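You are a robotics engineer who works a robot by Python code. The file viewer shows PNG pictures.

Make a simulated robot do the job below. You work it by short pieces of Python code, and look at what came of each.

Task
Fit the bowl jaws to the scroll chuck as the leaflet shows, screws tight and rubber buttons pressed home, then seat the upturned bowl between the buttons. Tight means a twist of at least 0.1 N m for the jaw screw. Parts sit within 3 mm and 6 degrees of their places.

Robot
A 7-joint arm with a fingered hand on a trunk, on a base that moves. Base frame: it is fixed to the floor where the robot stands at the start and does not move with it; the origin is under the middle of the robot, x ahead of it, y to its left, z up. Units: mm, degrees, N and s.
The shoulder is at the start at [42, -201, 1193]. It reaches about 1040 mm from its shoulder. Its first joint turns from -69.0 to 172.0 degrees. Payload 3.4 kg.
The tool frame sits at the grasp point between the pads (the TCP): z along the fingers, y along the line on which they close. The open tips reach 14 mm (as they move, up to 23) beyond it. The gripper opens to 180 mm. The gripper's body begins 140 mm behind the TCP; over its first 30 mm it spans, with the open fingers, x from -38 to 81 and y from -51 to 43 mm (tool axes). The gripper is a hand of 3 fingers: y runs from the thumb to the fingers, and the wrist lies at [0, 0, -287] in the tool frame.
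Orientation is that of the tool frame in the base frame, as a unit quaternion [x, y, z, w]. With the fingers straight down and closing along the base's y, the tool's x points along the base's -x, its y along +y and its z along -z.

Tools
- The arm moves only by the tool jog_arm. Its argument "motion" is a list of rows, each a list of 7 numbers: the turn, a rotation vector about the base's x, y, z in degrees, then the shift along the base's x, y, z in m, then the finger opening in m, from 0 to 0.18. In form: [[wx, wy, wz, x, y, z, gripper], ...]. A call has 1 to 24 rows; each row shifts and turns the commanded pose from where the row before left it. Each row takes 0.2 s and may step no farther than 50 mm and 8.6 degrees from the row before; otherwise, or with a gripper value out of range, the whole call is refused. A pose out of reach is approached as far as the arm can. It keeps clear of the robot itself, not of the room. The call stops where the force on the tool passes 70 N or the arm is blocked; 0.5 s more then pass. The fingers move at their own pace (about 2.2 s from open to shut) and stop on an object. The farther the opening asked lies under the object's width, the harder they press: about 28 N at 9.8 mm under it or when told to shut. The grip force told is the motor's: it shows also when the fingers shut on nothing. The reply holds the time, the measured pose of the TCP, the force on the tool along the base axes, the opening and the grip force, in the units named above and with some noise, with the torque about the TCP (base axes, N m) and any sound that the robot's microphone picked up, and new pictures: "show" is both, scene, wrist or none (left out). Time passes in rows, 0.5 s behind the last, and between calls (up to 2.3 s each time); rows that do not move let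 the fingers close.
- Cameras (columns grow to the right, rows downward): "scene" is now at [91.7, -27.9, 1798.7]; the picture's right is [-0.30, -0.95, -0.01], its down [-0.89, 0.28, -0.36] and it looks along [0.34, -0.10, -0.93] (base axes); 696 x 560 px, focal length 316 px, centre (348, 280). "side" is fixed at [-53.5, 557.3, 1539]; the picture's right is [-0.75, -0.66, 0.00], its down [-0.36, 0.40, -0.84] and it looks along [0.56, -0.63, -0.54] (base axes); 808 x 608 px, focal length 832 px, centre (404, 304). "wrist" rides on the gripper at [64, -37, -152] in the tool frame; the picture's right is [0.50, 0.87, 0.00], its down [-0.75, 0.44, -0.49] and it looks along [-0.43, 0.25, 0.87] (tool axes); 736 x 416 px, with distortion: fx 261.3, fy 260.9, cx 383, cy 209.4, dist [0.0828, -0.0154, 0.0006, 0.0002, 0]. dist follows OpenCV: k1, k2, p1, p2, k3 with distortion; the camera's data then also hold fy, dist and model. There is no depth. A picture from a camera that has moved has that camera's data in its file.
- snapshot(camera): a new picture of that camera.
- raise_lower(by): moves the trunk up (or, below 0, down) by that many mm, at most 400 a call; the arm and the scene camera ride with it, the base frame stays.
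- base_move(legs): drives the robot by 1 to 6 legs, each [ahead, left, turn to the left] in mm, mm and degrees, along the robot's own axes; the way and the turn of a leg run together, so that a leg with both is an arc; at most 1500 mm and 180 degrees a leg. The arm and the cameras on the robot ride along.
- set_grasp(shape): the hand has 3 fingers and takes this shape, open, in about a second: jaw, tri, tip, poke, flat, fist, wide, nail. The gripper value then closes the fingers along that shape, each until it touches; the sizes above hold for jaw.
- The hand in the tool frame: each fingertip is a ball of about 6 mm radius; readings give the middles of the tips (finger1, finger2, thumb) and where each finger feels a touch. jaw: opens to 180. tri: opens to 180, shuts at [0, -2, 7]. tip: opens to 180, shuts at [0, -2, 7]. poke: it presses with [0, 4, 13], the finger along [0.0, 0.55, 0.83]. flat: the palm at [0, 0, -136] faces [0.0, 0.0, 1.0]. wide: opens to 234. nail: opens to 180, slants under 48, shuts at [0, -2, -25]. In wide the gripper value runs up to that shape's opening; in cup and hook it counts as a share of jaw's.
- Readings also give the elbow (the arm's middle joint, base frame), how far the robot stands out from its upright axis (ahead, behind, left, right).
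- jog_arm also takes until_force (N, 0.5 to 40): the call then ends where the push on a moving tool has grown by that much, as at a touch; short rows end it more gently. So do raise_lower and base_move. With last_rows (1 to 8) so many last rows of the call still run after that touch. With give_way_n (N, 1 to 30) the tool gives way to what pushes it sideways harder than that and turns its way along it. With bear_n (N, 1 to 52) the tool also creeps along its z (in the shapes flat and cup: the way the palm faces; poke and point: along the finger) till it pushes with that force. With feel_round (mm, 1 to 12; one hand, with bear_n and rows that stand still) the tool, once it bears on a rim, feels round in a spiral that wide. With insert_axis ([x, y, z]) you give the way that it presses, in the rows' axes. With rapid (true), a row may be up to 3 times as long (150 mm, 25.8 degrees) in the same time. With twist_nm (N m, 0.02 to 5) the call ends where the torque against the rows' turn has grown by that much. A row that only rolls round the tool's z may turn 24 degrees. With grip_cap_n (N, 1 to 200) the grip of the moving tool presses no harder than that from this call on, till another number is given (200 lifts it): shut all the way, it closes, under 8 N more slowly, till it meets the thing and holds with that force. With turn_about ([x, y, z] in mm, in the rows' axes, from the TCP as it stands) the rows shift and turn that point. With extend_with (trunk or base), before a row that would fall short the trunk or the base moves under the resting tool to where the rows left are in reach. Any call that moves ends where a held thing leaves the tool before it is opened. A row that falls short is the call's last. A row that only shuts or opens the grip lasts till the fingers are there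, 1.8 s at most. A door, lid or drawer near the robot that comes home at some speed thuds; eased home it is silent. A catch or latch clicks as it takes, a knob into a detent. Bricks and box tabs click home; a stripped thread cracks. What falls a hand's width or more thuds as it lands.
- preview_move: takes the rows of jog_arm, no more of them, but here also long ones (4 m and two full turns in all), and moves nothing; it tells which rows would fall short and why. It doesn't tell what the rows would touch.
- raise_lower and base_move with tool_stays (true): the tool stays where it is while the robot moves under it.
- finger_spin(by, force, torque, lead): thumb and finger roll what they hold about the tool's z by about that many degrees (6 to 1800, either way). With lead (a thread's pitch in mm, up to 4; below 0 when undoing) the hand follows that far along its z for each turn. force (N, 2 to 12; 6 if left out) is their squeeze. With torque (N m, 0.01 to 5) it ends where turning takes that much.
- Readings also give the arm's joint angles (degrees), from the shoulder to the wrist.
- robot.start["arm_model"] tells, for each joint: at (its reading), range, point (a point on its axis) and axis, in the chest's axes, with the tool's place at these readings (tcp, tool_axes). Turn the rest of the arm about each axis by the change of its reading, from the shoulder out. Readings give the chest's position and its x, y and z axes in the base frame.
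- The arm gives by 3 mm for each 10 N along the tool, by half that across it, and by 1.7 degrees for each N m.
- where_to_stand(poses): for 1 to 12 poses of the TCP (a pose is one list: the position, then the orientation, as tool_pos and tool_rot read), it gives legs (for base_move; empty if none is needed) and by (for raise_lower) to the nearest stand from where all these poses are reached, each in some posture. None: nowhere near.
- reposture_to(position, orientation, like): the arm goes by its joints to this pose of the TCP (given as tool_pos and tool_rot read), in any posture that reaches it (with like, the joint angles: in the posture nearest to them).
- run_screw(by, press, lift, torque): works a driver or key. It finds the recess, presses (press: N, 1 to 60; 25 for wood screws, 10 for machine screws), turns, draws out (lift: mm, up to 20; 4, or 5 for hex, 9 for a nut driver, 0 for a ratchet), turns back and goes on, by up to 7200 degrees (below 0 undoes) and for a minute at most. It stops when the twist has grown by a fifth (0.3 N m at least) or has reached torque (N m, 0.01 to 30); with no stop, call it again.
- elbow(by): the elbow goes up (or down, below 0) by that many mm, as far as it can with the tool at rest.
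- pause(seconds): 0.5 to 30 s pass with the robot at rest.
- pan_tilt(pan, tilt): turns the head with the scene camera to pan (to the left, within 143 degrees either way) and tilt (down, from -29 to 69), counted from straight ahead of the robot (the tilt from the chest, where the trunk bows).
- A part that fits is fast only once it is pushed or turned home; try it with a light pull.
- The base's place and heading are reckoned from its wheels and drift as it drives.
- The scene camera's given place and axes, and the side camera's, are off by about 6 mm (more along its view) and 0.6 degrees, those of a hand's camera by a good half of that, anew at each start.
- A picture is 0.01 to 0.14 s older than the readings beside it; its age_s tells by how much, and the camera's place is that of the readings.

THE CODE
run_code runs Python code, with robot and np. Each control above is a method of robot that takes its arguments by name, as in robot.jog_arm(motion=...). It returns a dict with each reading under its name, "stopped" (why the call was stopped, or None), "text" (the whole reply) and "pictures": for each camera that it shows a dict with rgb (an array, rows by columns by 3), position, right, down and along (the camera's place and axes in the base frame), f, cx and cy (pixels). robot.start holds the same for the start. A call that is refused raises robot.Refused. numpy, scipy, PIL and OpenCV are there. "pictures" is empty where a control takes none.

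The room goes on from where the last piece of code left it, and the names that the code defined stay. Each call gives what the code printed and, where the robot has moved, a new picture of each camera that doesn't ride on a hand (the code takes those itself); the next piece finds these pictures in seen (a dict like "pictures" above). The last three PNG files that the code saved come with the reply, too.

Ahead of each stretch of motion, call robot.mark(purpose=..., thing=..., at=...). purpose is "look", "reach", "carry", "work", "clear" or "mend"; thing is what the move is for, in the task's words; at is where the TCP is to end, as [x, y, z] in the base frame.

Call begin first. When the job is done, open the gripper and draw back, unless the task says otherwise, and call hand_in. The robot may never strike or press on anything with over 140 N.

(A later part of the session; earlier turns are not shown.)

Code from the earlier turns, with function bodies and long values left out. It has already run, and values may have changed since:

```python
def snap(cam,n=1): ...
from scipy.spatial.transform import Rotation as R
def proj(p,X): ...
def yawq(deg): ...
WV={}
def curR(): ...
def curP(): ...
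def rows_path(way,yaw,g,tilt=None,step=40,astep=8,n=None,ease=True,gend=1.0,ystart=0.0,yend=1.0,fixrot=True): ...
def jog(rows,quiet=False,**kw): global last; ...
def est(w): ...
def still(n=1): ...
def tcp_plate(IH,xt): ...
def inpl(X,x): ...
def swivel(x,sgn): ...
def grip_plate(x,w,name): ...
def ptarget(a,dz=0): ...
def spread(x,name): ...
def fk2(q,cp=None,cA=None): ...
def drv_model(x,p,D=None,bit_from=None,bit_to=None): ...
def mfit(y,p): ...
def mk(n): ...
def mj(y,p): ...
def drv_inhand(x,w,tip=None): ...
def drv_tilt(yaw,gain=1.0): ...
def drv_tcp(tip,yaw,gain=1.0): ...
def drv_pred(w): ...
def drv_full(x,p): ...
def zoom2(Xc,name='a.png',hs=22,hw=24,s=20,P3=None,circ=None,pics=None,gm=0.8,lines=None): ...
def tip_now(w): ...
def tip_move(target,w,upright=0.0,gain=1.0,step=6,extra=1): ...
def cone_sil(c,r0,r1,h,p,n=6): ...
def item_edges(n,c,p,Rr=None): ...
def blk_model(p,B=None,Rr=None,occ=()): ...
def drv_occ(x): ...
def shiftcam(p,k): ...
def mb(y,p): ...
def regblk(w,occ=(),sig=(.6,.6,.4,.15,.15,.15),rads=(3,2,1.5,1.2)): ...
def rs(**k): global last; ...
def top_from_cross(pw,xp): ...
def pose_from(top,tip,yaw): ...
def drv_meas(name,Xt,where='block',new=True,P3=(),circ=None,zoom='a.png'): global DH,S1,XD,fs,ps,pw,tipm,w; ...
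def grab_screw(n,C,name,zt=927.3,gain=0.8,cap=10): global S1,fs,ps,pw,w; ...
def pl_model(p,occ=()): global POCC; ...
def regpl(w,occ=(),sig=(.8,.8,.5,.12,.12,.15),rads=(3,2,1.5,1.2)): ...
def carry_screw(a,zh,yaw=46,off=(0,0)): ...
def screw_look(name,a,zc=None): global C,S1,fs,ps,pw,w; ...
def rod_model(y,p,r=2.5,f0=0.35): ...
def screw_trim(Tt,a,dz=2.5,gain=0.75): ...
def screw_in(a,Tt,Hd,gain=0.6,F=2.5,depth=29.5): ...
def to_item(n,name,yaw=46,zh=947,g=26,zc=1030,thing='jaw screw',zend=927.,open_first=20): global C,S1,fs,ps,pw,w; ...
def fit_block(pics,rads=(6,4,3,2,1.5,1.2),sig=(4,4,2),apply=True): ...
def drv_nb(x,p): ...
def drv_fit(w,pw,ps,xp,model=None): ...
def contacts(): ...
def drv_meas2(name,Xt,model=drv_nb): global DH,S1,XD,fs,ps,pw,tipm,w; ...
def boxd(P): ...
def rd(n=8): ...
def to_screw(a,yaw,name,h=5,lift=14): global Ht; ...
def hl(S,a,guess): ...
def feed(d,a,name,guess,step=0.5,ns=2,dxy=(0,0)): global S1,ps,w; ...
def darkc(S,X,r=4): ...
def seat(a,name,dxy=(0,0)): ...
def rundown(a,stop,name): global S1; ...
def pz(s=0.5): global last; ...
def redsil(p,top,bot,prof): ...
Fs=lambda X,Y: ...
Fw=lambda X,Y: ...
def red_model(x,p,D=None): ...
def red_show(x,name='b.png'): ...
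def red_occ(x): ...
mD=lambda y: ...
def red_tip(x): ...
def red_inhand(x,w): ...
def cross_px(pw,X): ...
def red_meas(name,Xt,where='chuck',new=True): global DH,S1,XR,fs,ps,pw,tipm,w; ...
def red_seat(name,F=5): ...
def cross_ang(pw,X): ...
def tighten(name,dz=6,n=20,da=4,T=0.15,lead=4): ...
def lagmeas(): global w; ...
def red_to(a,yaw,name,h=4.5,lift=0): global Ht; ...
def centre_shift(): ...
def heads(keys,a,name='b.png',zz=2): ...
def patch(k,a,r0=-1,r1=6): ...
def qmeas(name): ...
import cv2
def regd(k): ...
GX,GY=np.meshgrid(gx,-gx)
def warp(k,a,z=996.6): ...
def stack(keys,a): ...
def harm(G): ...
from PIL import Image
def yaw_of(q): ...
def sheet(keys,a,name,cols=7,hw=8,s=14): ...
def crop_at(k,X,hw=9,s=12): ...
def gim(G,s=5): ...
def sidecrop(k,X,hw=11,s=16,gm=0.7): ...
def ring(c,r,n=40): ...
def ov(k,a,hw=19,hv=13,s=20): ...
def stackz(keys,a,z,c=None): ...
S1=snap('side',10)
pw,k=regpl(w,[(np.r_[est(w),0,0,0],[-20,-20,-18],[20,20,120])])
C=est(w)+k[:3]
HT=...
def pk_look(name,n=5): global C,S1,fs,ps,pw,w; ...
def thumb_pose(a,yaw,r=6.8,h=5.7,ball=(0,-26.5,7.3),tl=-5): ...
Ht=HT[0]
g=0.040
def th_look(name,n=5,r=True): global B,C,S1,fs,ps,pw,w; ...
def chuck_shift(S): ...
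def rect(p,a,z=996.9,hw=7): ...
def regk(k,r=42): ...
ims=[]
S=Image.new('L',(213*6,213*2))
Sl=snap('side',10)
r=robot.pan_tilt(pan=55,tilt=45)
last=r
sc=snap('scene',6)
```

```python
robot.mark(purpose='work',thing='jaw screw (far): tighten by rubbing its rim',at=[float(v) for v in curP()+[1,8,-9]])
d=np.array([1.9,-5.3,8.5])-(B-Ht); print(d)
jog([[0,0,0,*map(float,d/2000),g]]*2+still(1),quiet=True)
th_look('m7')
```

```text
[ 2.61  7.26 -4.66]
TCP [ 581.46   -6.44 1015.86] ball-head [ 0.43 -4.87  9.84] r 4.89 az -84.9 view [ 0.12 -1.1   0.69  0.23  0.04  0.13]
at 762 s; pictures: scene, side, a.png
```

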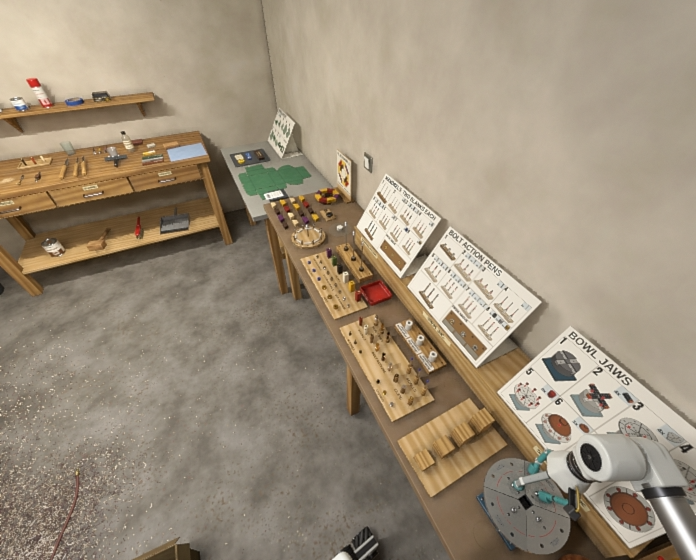

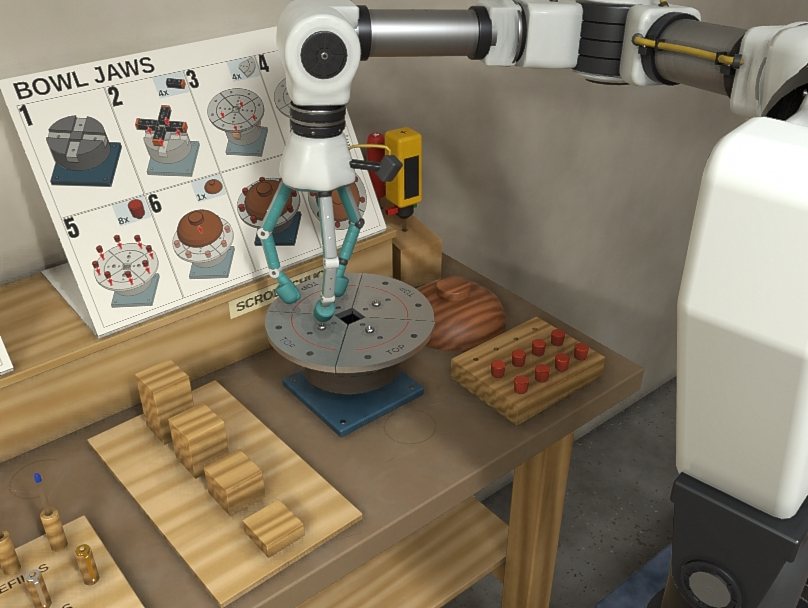

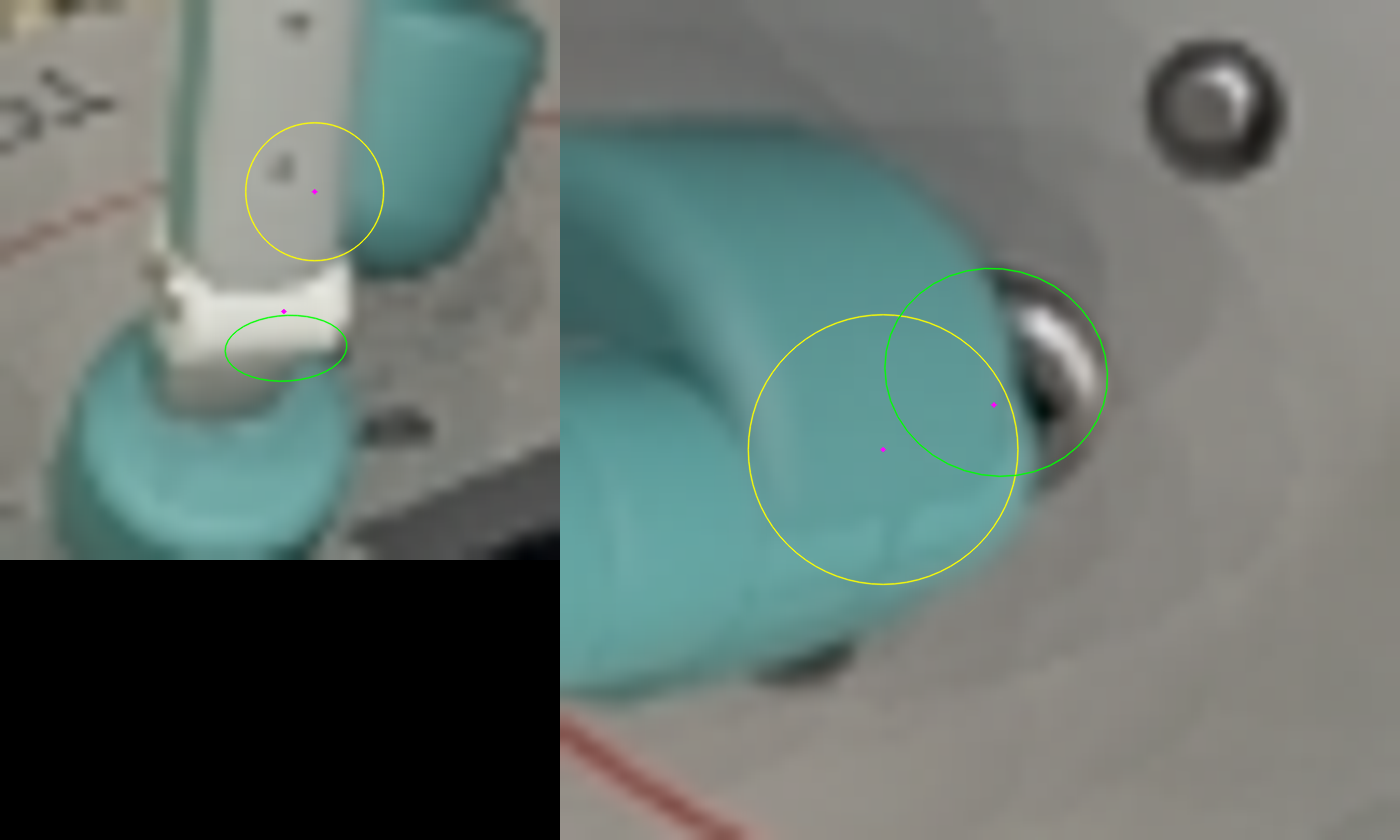

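```python
def th_state():
    F=np.array(last.get('mean force',last['contact_force']),float); d=B-Ht; az=np.arctan2(d[1],d[0])
    er=np.array([np.cos(az),np.sin(az)]); et=np.array([np.sin(az),-np.cos(az)])  # clockwise
    print('on screw: tangential(cw) %.1f  inward %.1f  down %.1f'%(-F[:2]@et,F[:2]@er,F[2]))
jog([[0,0,0,0.0006,-0.0003,-0.0025,g]]*2+[[0,0,0,-0.0008,0.001,-0.003,g]]*7+still(3))
th_look('m8'); th_state(); print('chuck',chuck_shift(S1))
```

```text
tool_pos: [582.0, -3.0, 1011.7] | contact_force: [7.8, -10.4, 43.7] | wrist_torque: [-1.37, -0.11, 0.23] | opening: 37.7 | finger_force: 0.1 | fingertips: [[22.7, 13.8, 6.8], [-22.9, 13.0, 7.8], [0.3, -27.1, 7.9]] | joint angles: [83.1, 29.4, -82.9, 87.0, -96.3, 90.3, 146.8] | rpy [ 2.75 -1.27  0.2 ]
   >> mean force: [8.23, -9.84, 41.93] / touch: [-, -, [1.0, -27.8, 13.8]] / joints allow a turn about the tool's z of: [20.0, -310.0]
TCP [ 582.66   -4.45 1012.07] ball-head [ 2.16 -4.09  5.48] r 4.63 az -62.2 view [ 0.72 -1.24  0.13  0.24  0.06  0.18]
on screw: tangential(cw) 2.7  inward 12.5  down 41.9
chuck [-0.08 -0.06 -0.01]
at 765 s; pictures: scene, side, a.png
```

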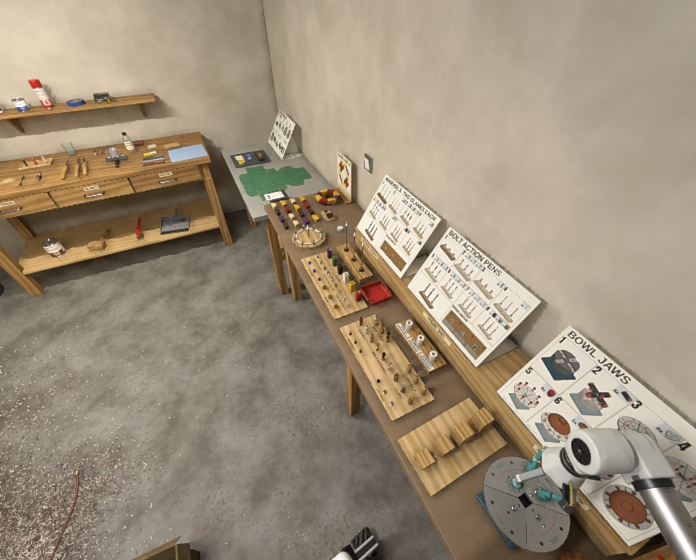

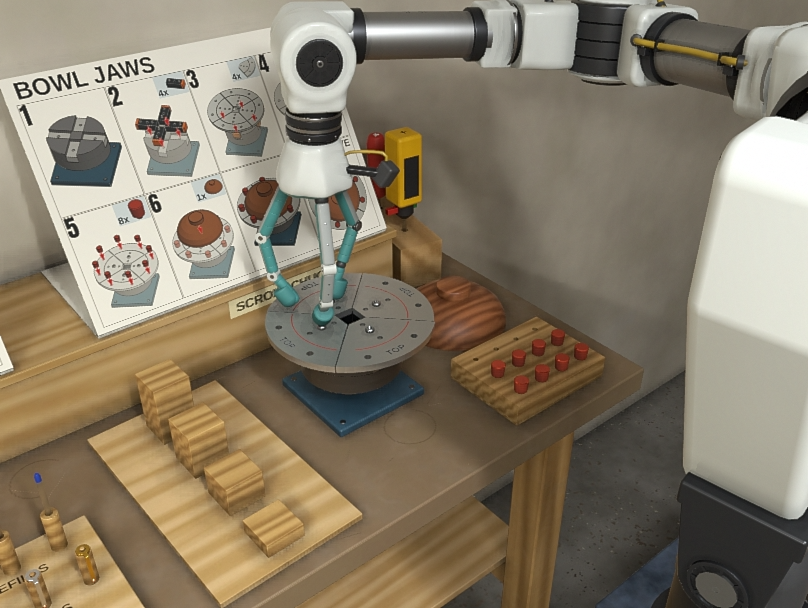

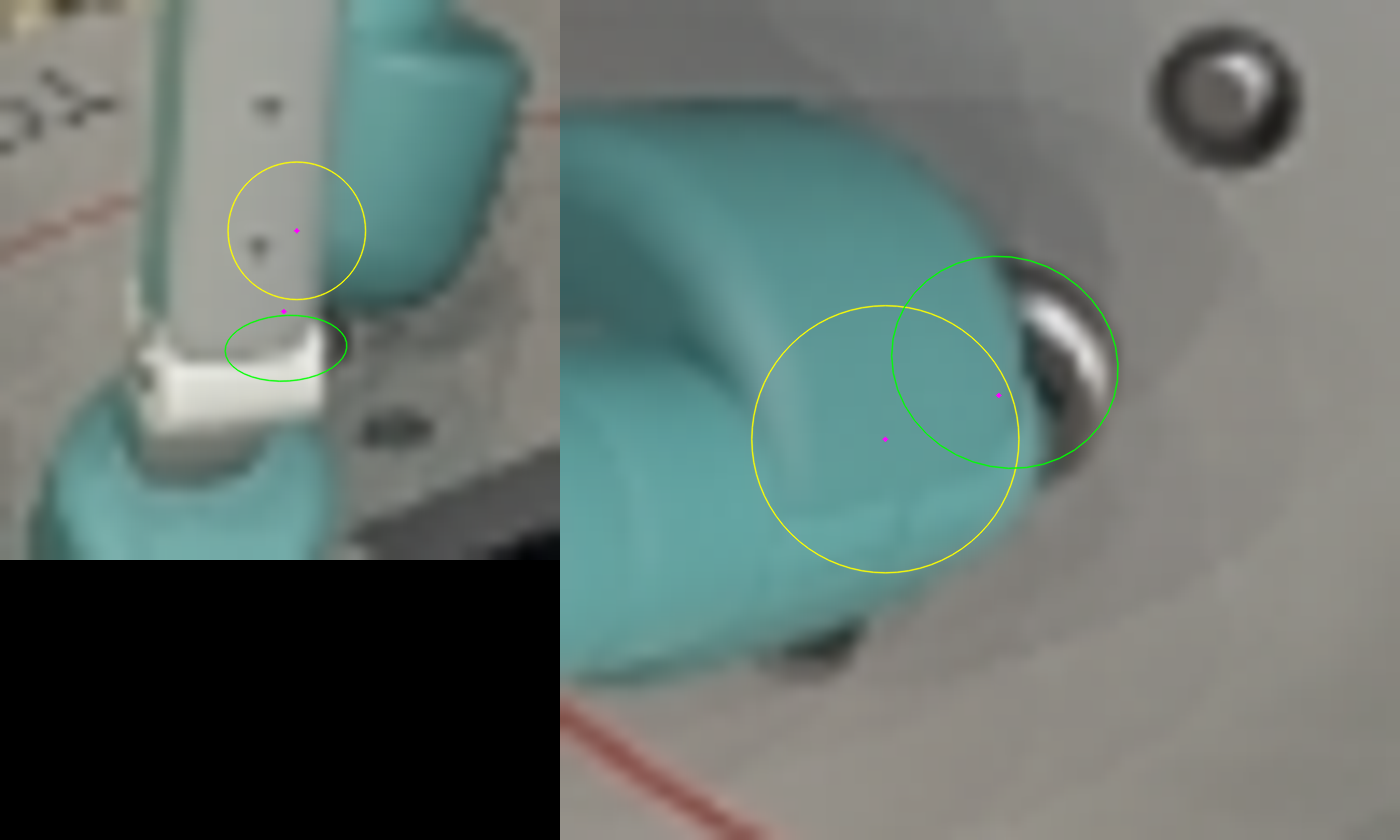

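```python
jog([[0,0,0,-0.0014,-0.0002,-0.0005,g]]*5+still(3))
th_look('m9'); th_state(); print('chuck',chuck_shift(S1))
```

```text
tool_pos: [581.7, -4.5, 1010.3] | contact_force: [18.0, -10.6, 46.5] | wrist_torque: [-1.39, -0.25, 0.41] | opening: 40.0 | finger_force: 0.2 | fingertips: [[22.7, 13.8, 6.8], [-22.9, 13.0, 7.8], [0.1, -26.3, 6.4]] | joint angles: [83.0, 29.8, -83.0, 88.3, -96.9, 90.0, 147.3] | rpy [ 2.74 -1.96  0.53]
   >> mean force: [18.05, -10.98, 46.11] / touch: [-, -, [0.9, -27.2, 12.2]] / joints allow a turn about the tool's z of: [20.0, -320.0]
TCP [ 581.68   -5.66 1010.71] ball-head [ 1.58 -4.57  5.66] r 4.84 az -70.9 view [ 0.11 -1.35  0.17  0.16  0.08  0.07]
on screw: tangential(cw) 13.5  inward 16.3  down 46.1
chuck [-0.09 -0.04  0.  ]
at 766 s; pictures: scene, side, a.png
```

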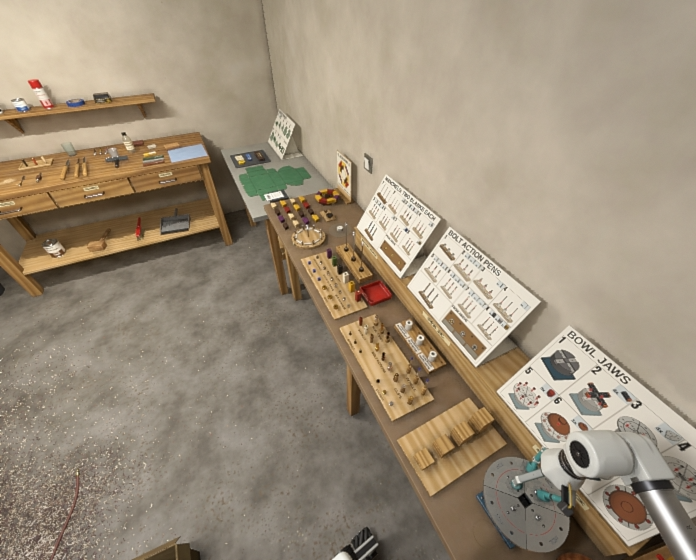

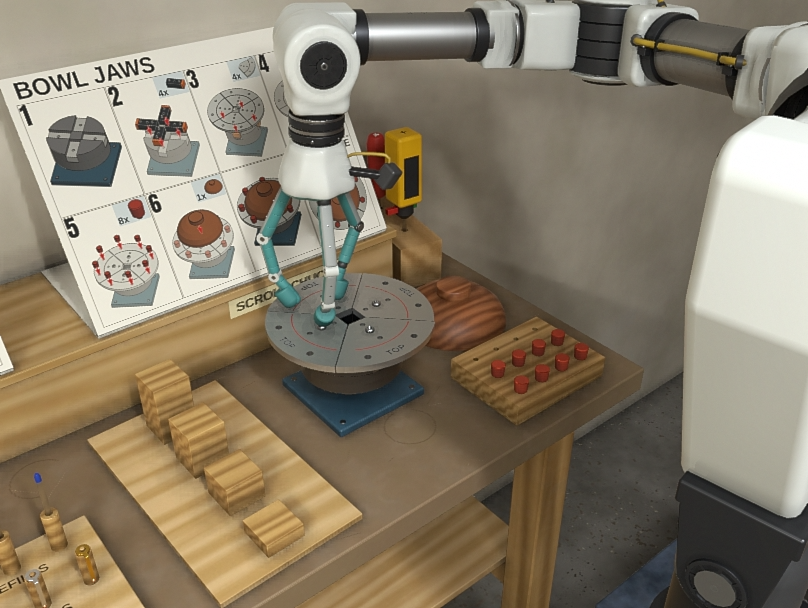

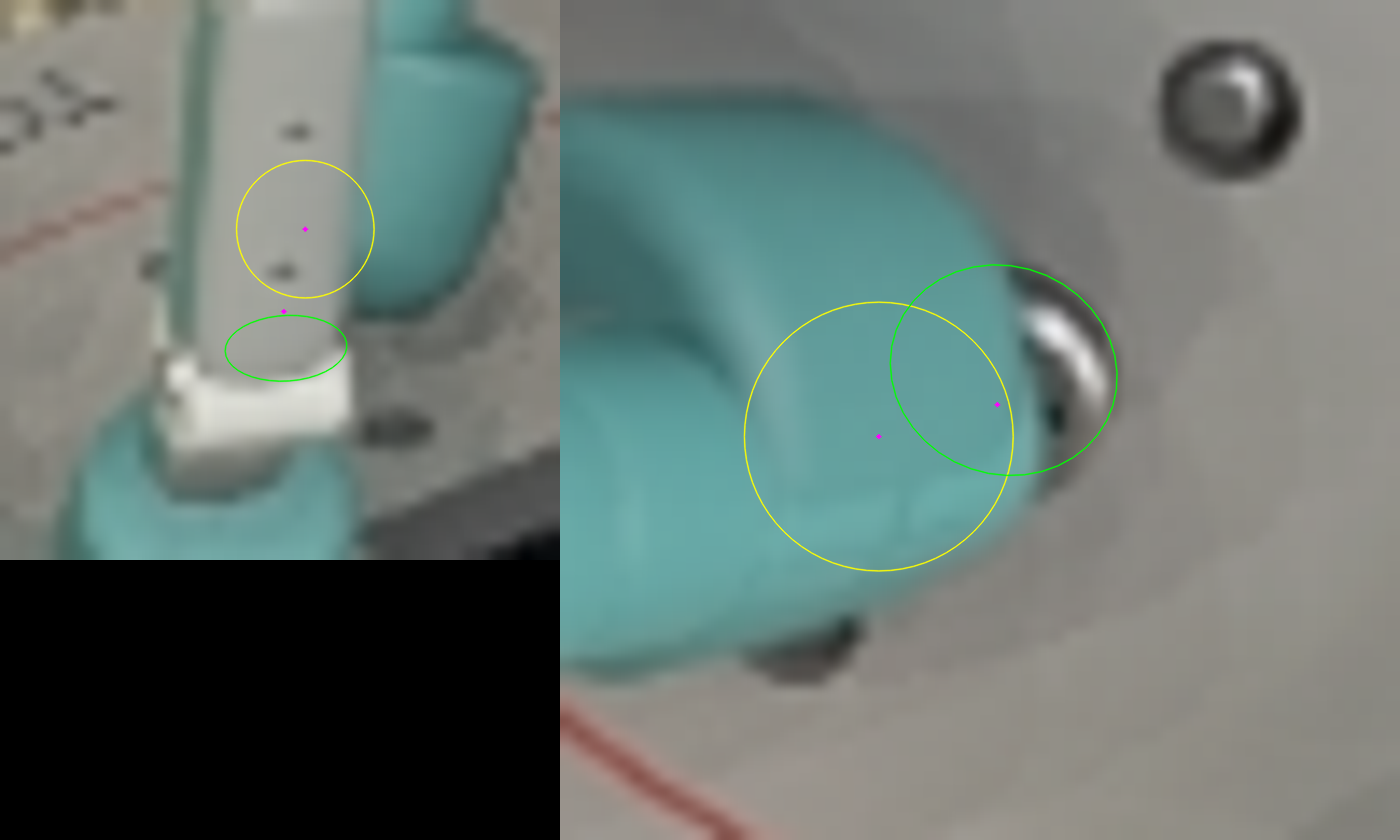

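```python
jog([[0,0,0,-0.0015,-0.0001,-0.0005,g]]*4+still(3))
th_look('m10'); th_state(); print('chuck',chuck_shift(S1))
```

```text
tool_pos: [568.8, -3.2, 1007.4] | contact_force: [6.2, -8.4, 45.6] | wrist_torque: [-1.12, -0.07, 0.22] | opening: 35.8 | finger_force: 0.1 | fingertips: [[21.7, 12.0, 6.9], [-22.9, 13.0, 7.8], [0.6, -22.5, 6.8]] | joint angles: [82.4, 30.4, -82.9, 89.6, -96.4, 89.7, 148.3] | rpy [ 3.44 -1.16  0.31]
   >> mean force: [11.56, -9.82, 44.99] / touch: [[23.5, 15.6, 11.9], -, [0.7, -23.3, 12.9]] / joints allow a turn about the tool's z of: [20.0, -320.0]
TCP [ 570.06   -3.82 1007.85] ball-head [-10.76   1.18   2.31] r 10.82 az 173.7 view [ 1.15 -0.95  0.43  0.19  0.06  0.19]
on screw: tangential(cw) 8.5  inward -12.6  down 45.0
chuck [-0.11 -0.01 -0.01]
at 768 s; pictures: scene, side, a.png
```

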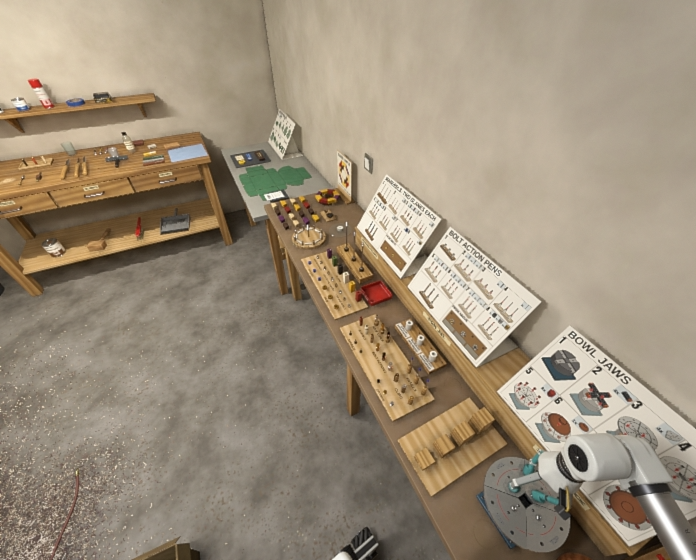

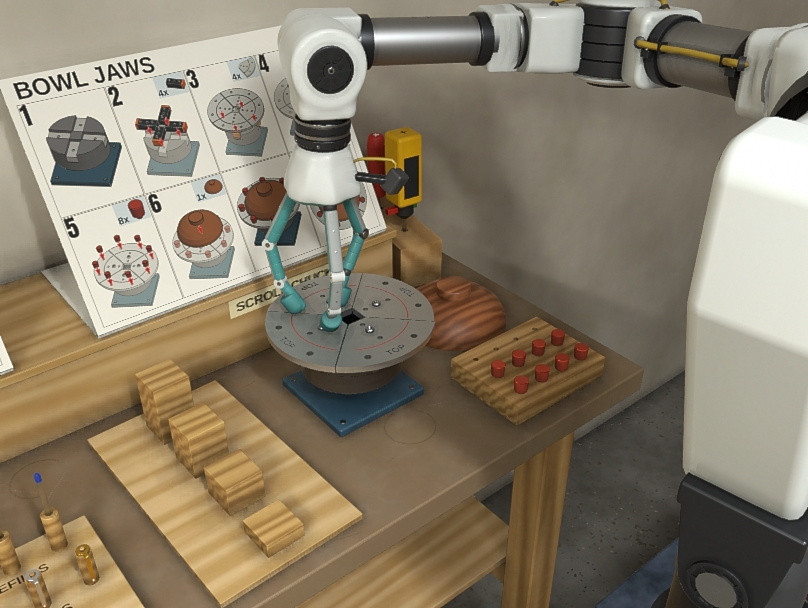

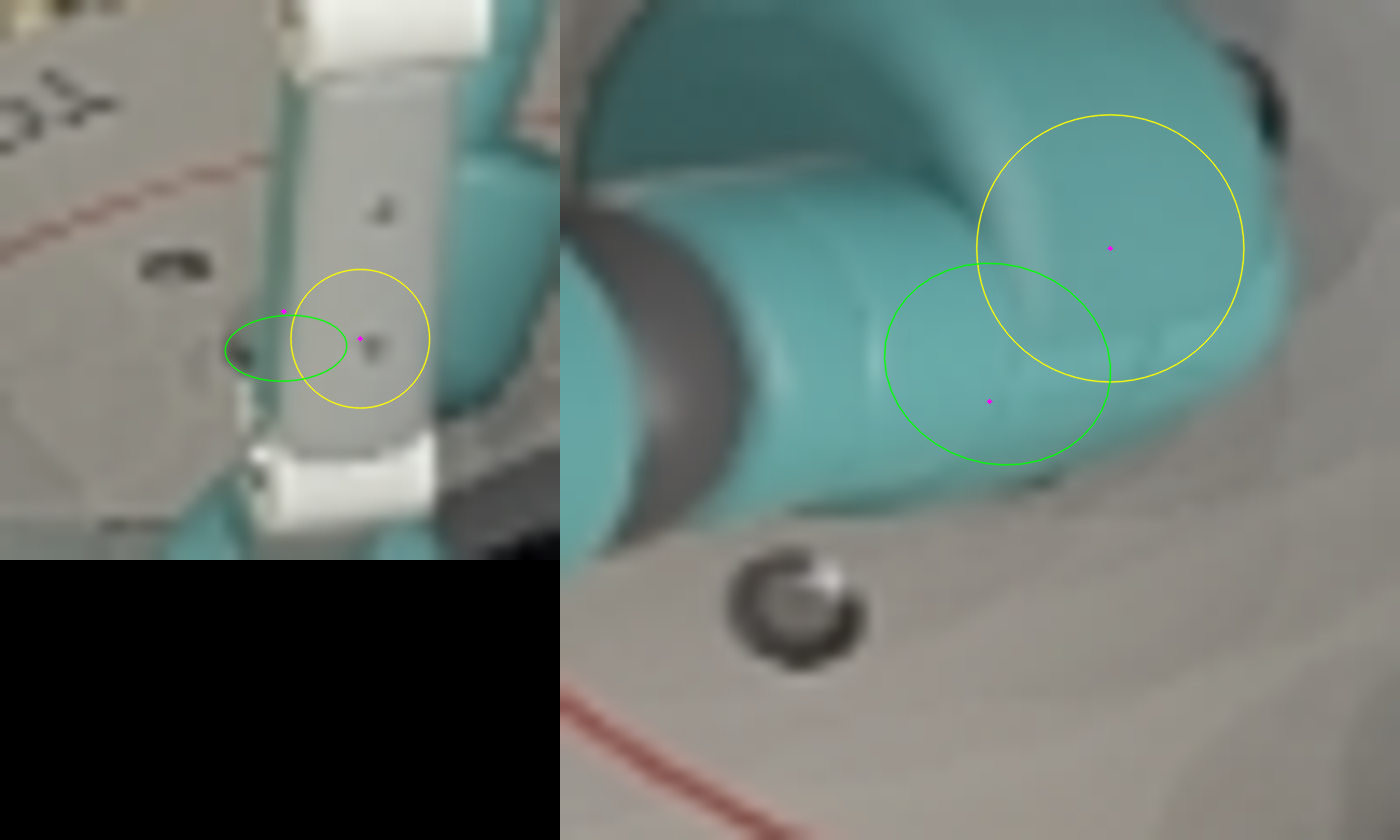

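```python
robot.mark(purpose='clear',thing='jaw screw (far)',at=[float(v) for v in curP()+[12,-10,12]])
# unload first, then clear
jog([[0,0,0,0.003,-0.003,0.012,g]]*2+[[0,0,0,0.003,-0.002,0.007,g]]+[[0,0,0,0.0045,-0.004,0.002,g]]*2+still(1))
th_look('m11',n=10)
G=rect(pw,0); print(harm(G)); G6=rect(regk('m6'),0)
S=Image.new('L',(710,355)); S.paste(gim(G6*0.8),(0,0)); S.paste(gim(G*0.8),(355,0)); S.save('b.png')
```

```text
tool_pos: [582.1, -15.5, 1019.3] | contact_force: [0.1, -0.2, 0.1] | wrist_torque: [0.0, 0.0, -0.01] | opening: 38.9 | finger_force: 0.1 | fingertips: [[23.8, 14.3, 7.5], [-22.9, 13.0, 7.8], [-0.6, -27.1, 7.1]] | joint angles: [82.9, 32.5, -81.5, 88.2, -94.1, 90.2, 145.0] | rpy [ 4.93 -0.12  0.22]
   >> joints allow a turn about the tool's z of: [30.0, -310.0]
TCP [ 582.87  -16.77 1020.1 ] ball-head [  3.09 -16.11  13.3 ] r 16.4 az -79.1 view [ 0.42 -1.06  0.22  0.19 -0.    0.16]
(np.float64(8.3), np.float64(0.066))
at 770 s; pictures: scene, side, a.png, b.png
```

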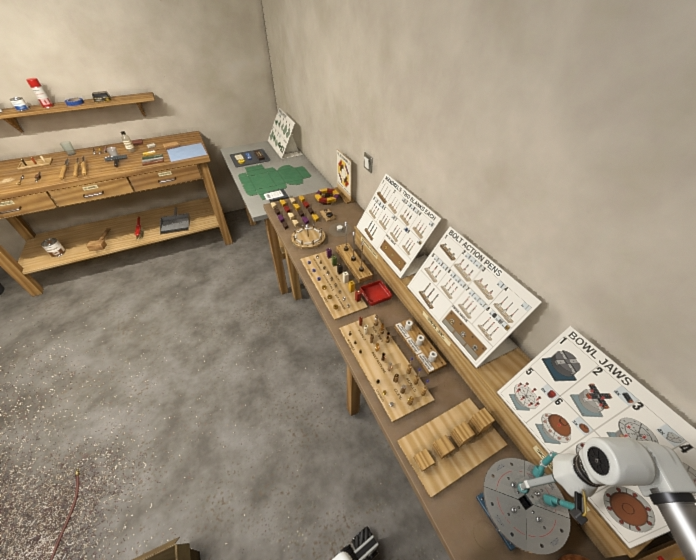

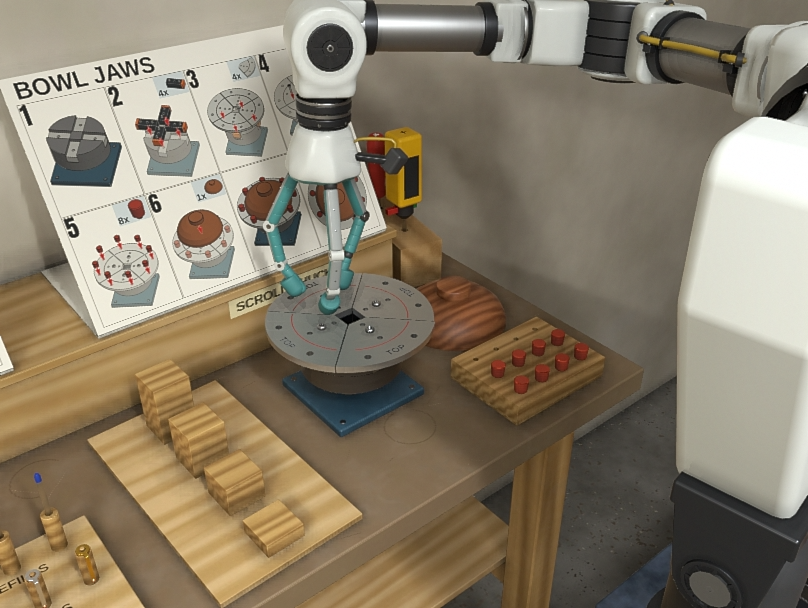

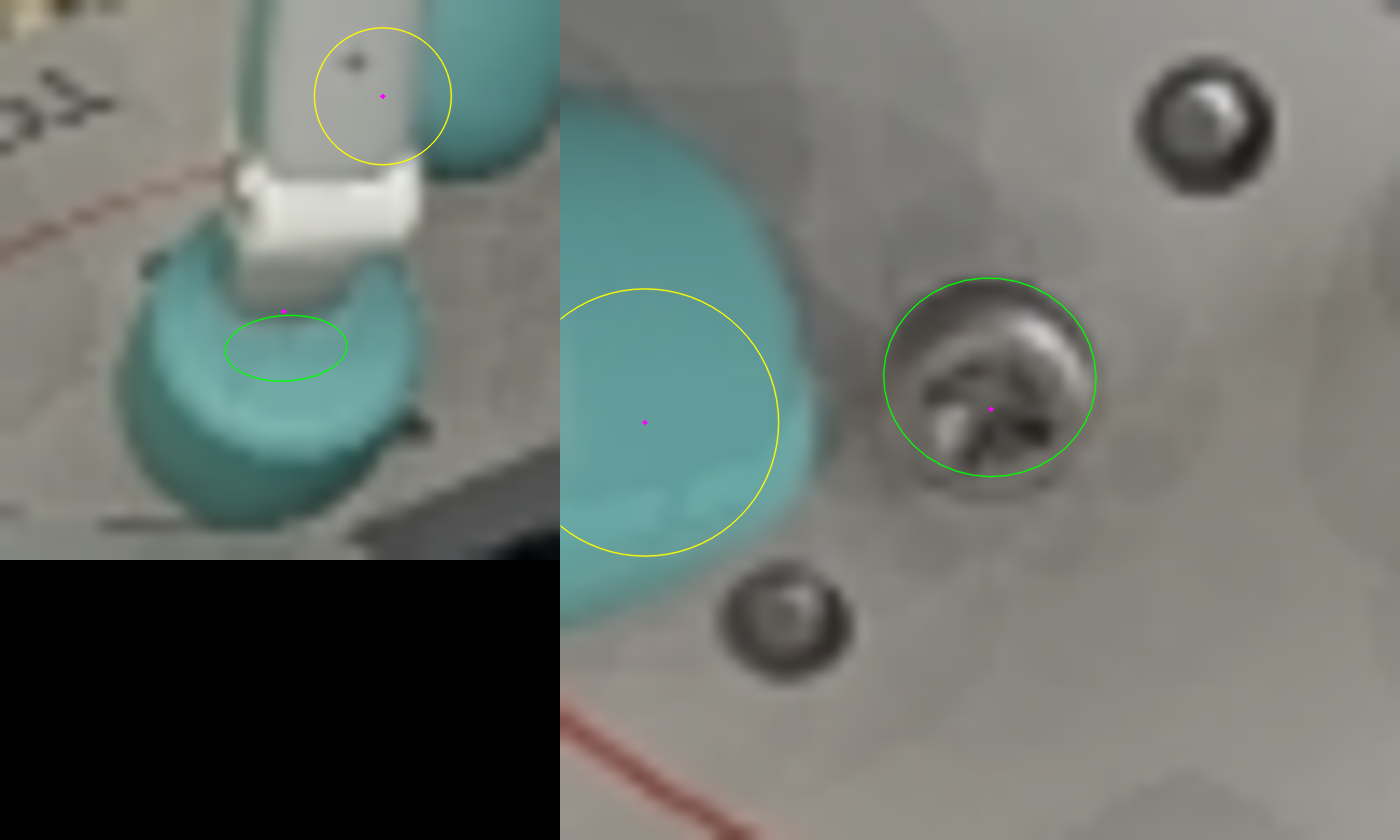

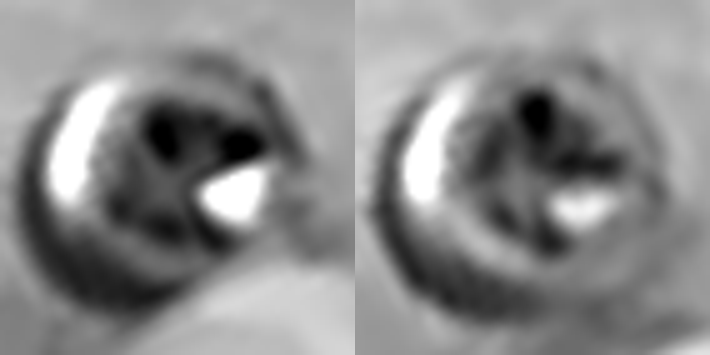

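```python
BALL=np.array([-0.1,-26.3,7.1]); TL=-15
def th_hover(a,yaw,name,daz=8,s=42,gap=5,via=None):
    global Ht,AZ,SL
    Ht=HT[a]; AZ=np.radians(yaw+270+daz); SL=np.radians(s)
    er=np.array([np.cos(AZ),np.sin(AZ),0]); n=er*np.sin(SL)+[0,0,np.cos(SL)]
    Bc=Ht+er*2.0+[0,0,-2.6]+n*(9.0+gap)      # ball reading at contact, plus a gap along the normal
    Rt=yawq(yaw)*R.from_euler('x',TL,degrees=True); Tg=Bc-Rt.apply(BALL)
    robot.mark(purpose='reach',thing='shoulder of the jaw screw head, with the thumb',at=[float(v) for v in Tg])
    off=curP()-C; off[2]=0
    jog(rows_path((via or [])+[Tg+off*0.5],yaw,40,tilt=Rt*yawq(yaw).inv(),step=10,astep=8)+still(1),quiet=True)
    th_look(name); Bn=C+curR().apply(BALL); print('wanted',Bc-Ht,'is',Bn-Ht); return Bc-Bn
e=th_hover(0,0,'m12',daz=6)
```

```text
TCP [ 582.12  -15.99 1019.12] ball-head [  2.11 -13.29   7.87] r 13.46 az -81.0 view [-0.07 -0.32 -0.11  0.23  0.01  0.13]
wanted [  1.19 -11.31   7.8 ] is [  1.62 -12.52   8.08]
at 771 s; pictures: scene, side, a.png
```

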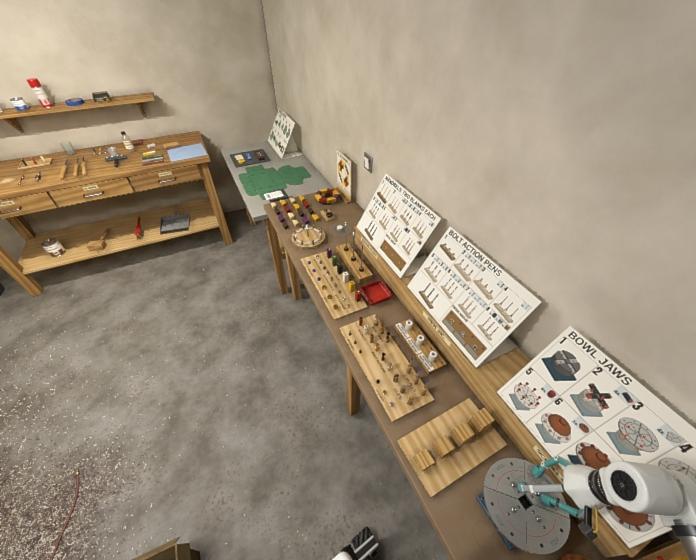

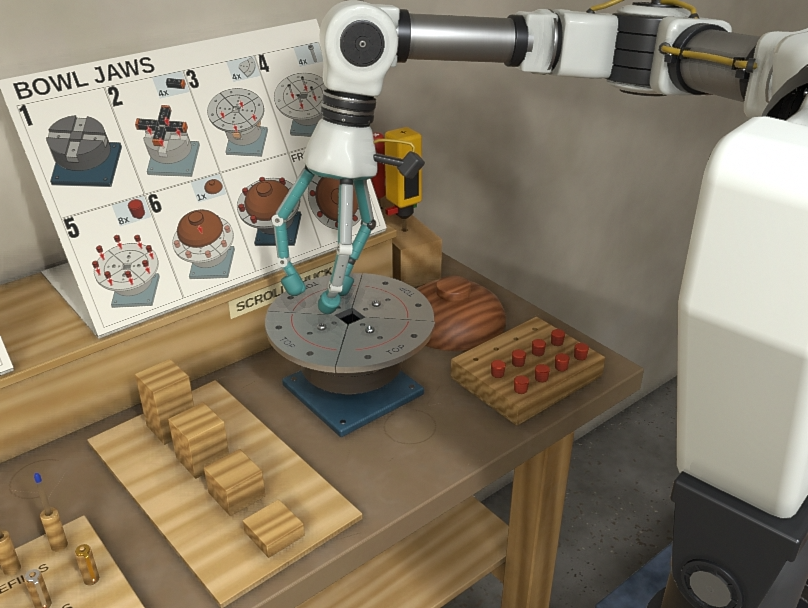

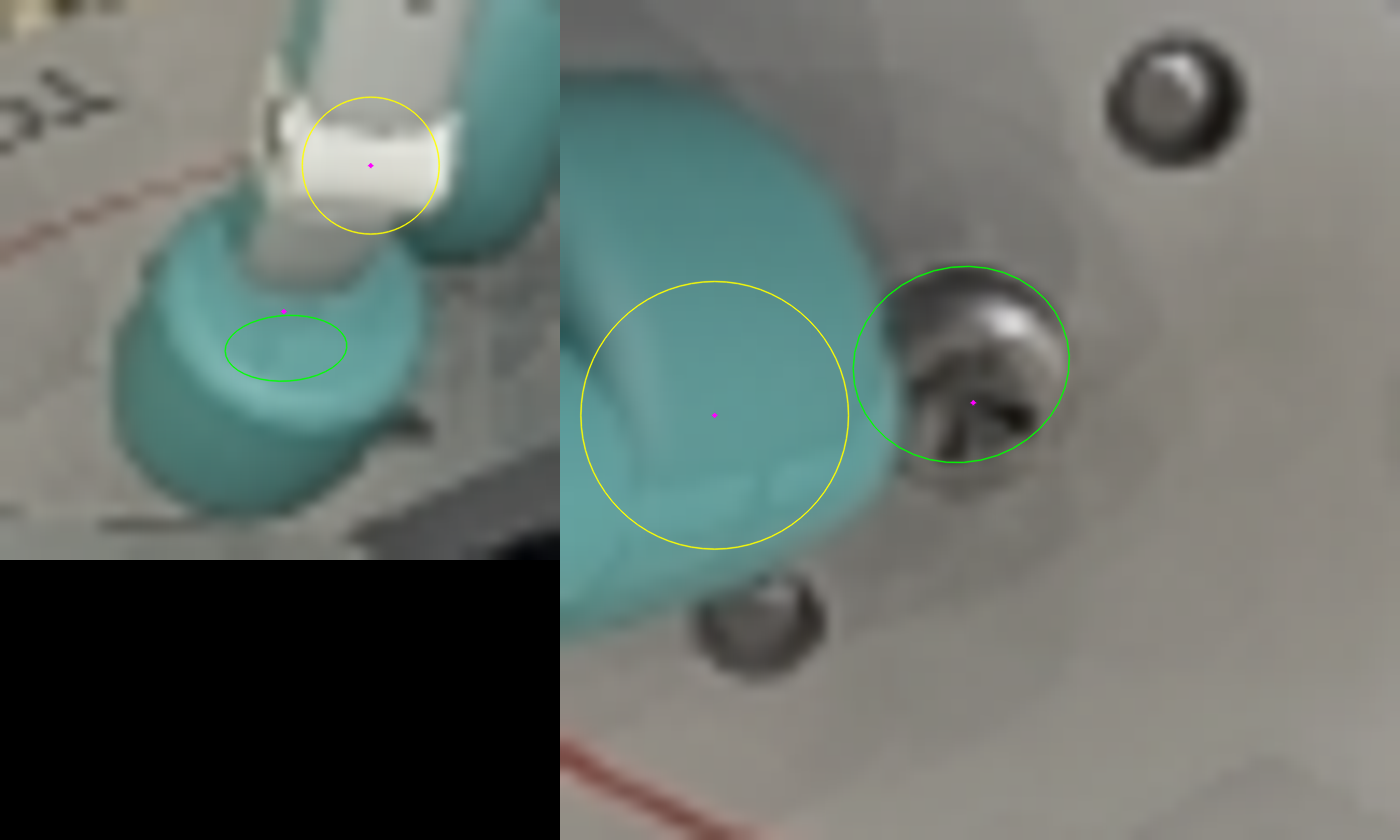

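```python
def th_state():
    F=np.array(last.get('mean force',last['contact_force']),float); d=B-Ht; az=np.arctan2(d[1],d[0])
    er=np.array([np.cos(az),np.sin(az)]); et=np.array([np.sin(az),-np.cos(az)])
    Ft,Fr,Fz=-F[:2]@et,F[:2]@er,F[2]
    s1=np.degrees(np.arcsin(np.clip((np.hypot(*d[:2])-2.0)/8.8,-1,1))); s2=np.degrees(np.arccos(np.clip((d[2]+2.6)/8.8,-1,1)))
    t=last.get('touch'); 
    print('on screw: cw %.1f inward %.1f down %.1f | force slope %.0f, contact slope by r %.0f by z %.0f | total %.1f'%(Ft,Fr,Fz,np.degrees(np.arctan2(Fr,Fz)),s1,s2,np.linalg.norm(F)))
    return Ft,Fr,Fz,az
er=np.array([np.cos(AZ),np.sin(AZ),0]); n=er*np.sin(SL)+[0,0,np.cos(SL)]
robot.mark(purpose='work',thing='jaw screw (far): tighten by rubbing its shoulder',at=[float(v) for v in curP()+e-5*n])
d1=e-5.5*n; d2=np.array([-2.5,10.5,-9.3])
jog([[0,0,0,*map(float,d1/3000),g]]*3+[[0,0,0,*map(float,d2/4000),g]]*4+still(3))
th_look('m13'); st=th_state(); print('chuck',chuck_shift(S1))
```

```text
tool_pos: [580.2, -6.7, 1015.0] | contact_force: [2.4, -13.4, 22.2] | wrist_torque: [-0.85, -0.04, 0.11] | opening: 39.8 | finger_force: 0.1 | fingertips: [[23.8, 14.3, 7.5], [-22.9, 13.0, 7.8], [0.9, -27.9, 7.6]] | joint angles: [79.0, 35.8, -78.5, 89.9, -92.2, 83.9, 143.1] | rpy [13.33 -0.76 -0.43]
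   >> mean force: [3.32, -12.71, 22.4] / touch: [-, -, [1.2, -30.4, 13.6]] / joints allow a turn about the tool's z of: [30.0, -310.0]
TCP [ 581.2    -6.9  1016.03] ball-head [-0.21 -5.24  4.8 ] r 5.24 az -92.3 view [ 0.63 -0.39  0.6   0.17  0.07  0.1 ]
on screw: cw 3.8 inward 12.6 down 22.4 | force slope 29, contact slope by r 22 by z 33 | total 26.0
chuck [-0.04 -0.03  0.05]
at 773 s; pictures: scene, side, a.png
```

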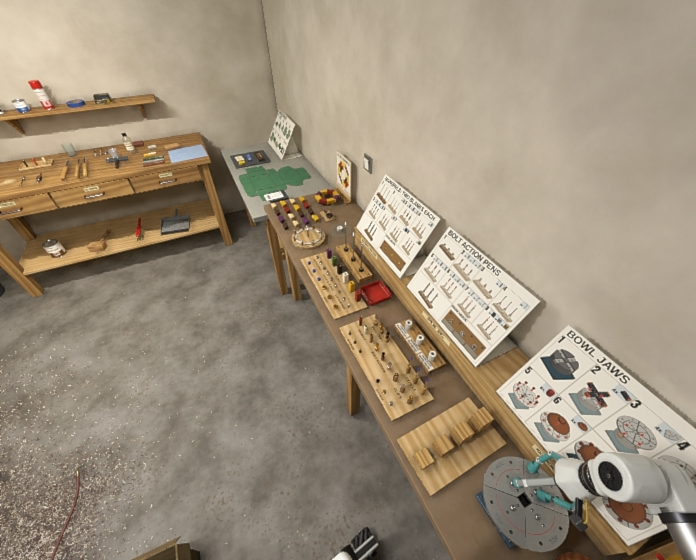

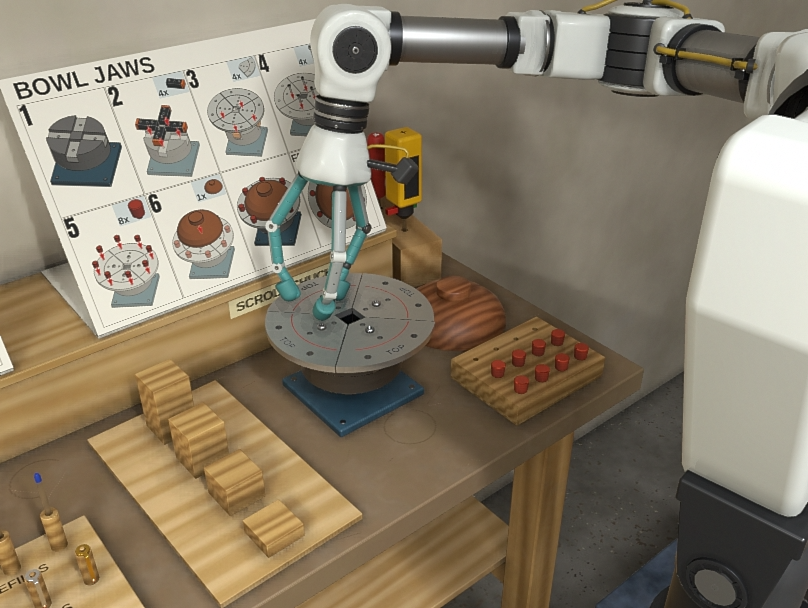

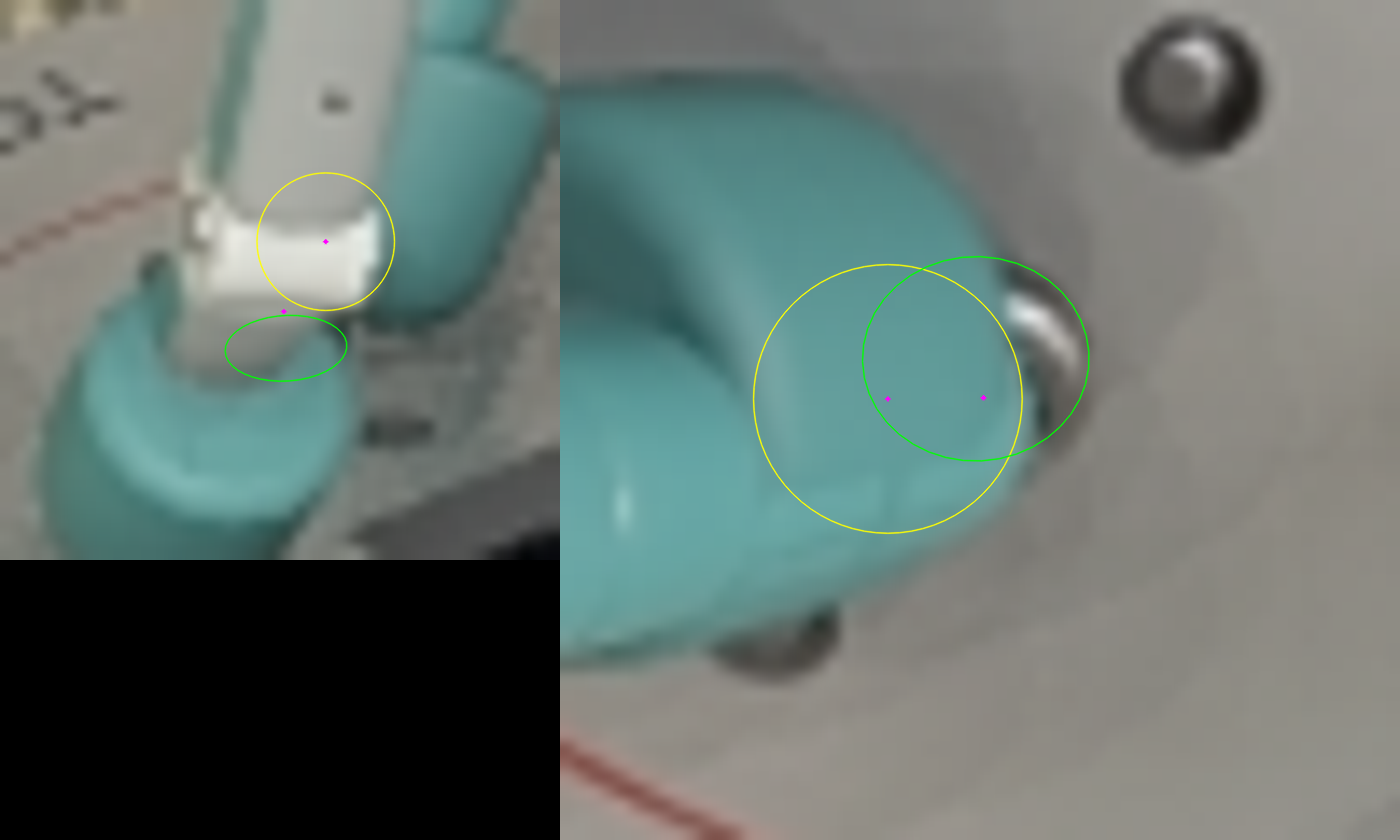

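```python
def wrench_pt():
    F=np.array(last['contact_force'],float); T=np.array(last['wrist_torque'],float)*1000; z=Ht[2]-0.7-C[2]
    p=np.array([(z*F[0]-T[1])/F[2],(T[0]+z*F[1])/F[2]])+C[:2]-Ht[:2]; Fm=np.array(last.get('mean force',F),float)
    ta=T[2]+np.cross((C-Ht)[:2],F[:2])
    print('contact by wrench',p.round(1),'r %.1f az %.0f | twist: by contact %.3f, by Tz %.3f'%(np.hypot(*p),np.degrees(np.arctan2(p[1],p[0])),np.cross(p,Fm[:2])/1000,ta/1000)); return p
import warnings; warnings.filterwarnings('ignore')
d2=np.array([-7,2,-14.])
jog([[0,0,0,*map(float,d2/5000),g]]*5+still(3))
th_look('m14'); st=th_state(); wrench_pt(); print('chuck',chuck_shift(S1))
```

```text
tool_pos: [580.1, -10.0, 1014.1] | contact_force: [14.7, -21.5, 44.9] | wrist_torque: [-1.42, -0.27, 0.33] | opening: 38.7 | finger_force: 0.0 | fingertips: [[23.8, 14.3, 7.5], [-22.9, 13.0, 7.8], [0.7, -24.4, 7.6]] | joint angles: [79.1, 35.8, -78.7, 90.9, -93.6, 83.7, 143.8] | rpy [12.75 -1.92 -0.33]
   >> mean force: [15.01, -21.08, 43.82] / touch: [-, -, [1.1, -26.9, 12.3]] / joints allow a turn about the tool's z of: [30.0, -310.0]
TCP [ 580.78  -10.09 1013.92] ball-head [-0.12 -5.16  3.71] r 5.16 az -91.3 view [ 0.57 -0.17 -0.51  0.21  0.03  0.22]
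on screw: cw 15.5 inward 20.7 down 43.8 | force slope 25, contact slope by r 21 by z 44 | total 50.9
contact by wrench [ 0.7 -6.4] r 6.5 az -84 | twist: by contact 0.083, by Tz 0.075
chuck [-0.04 -0.02  0.07]
at 775 s; pictures: scene, side, a.png
```

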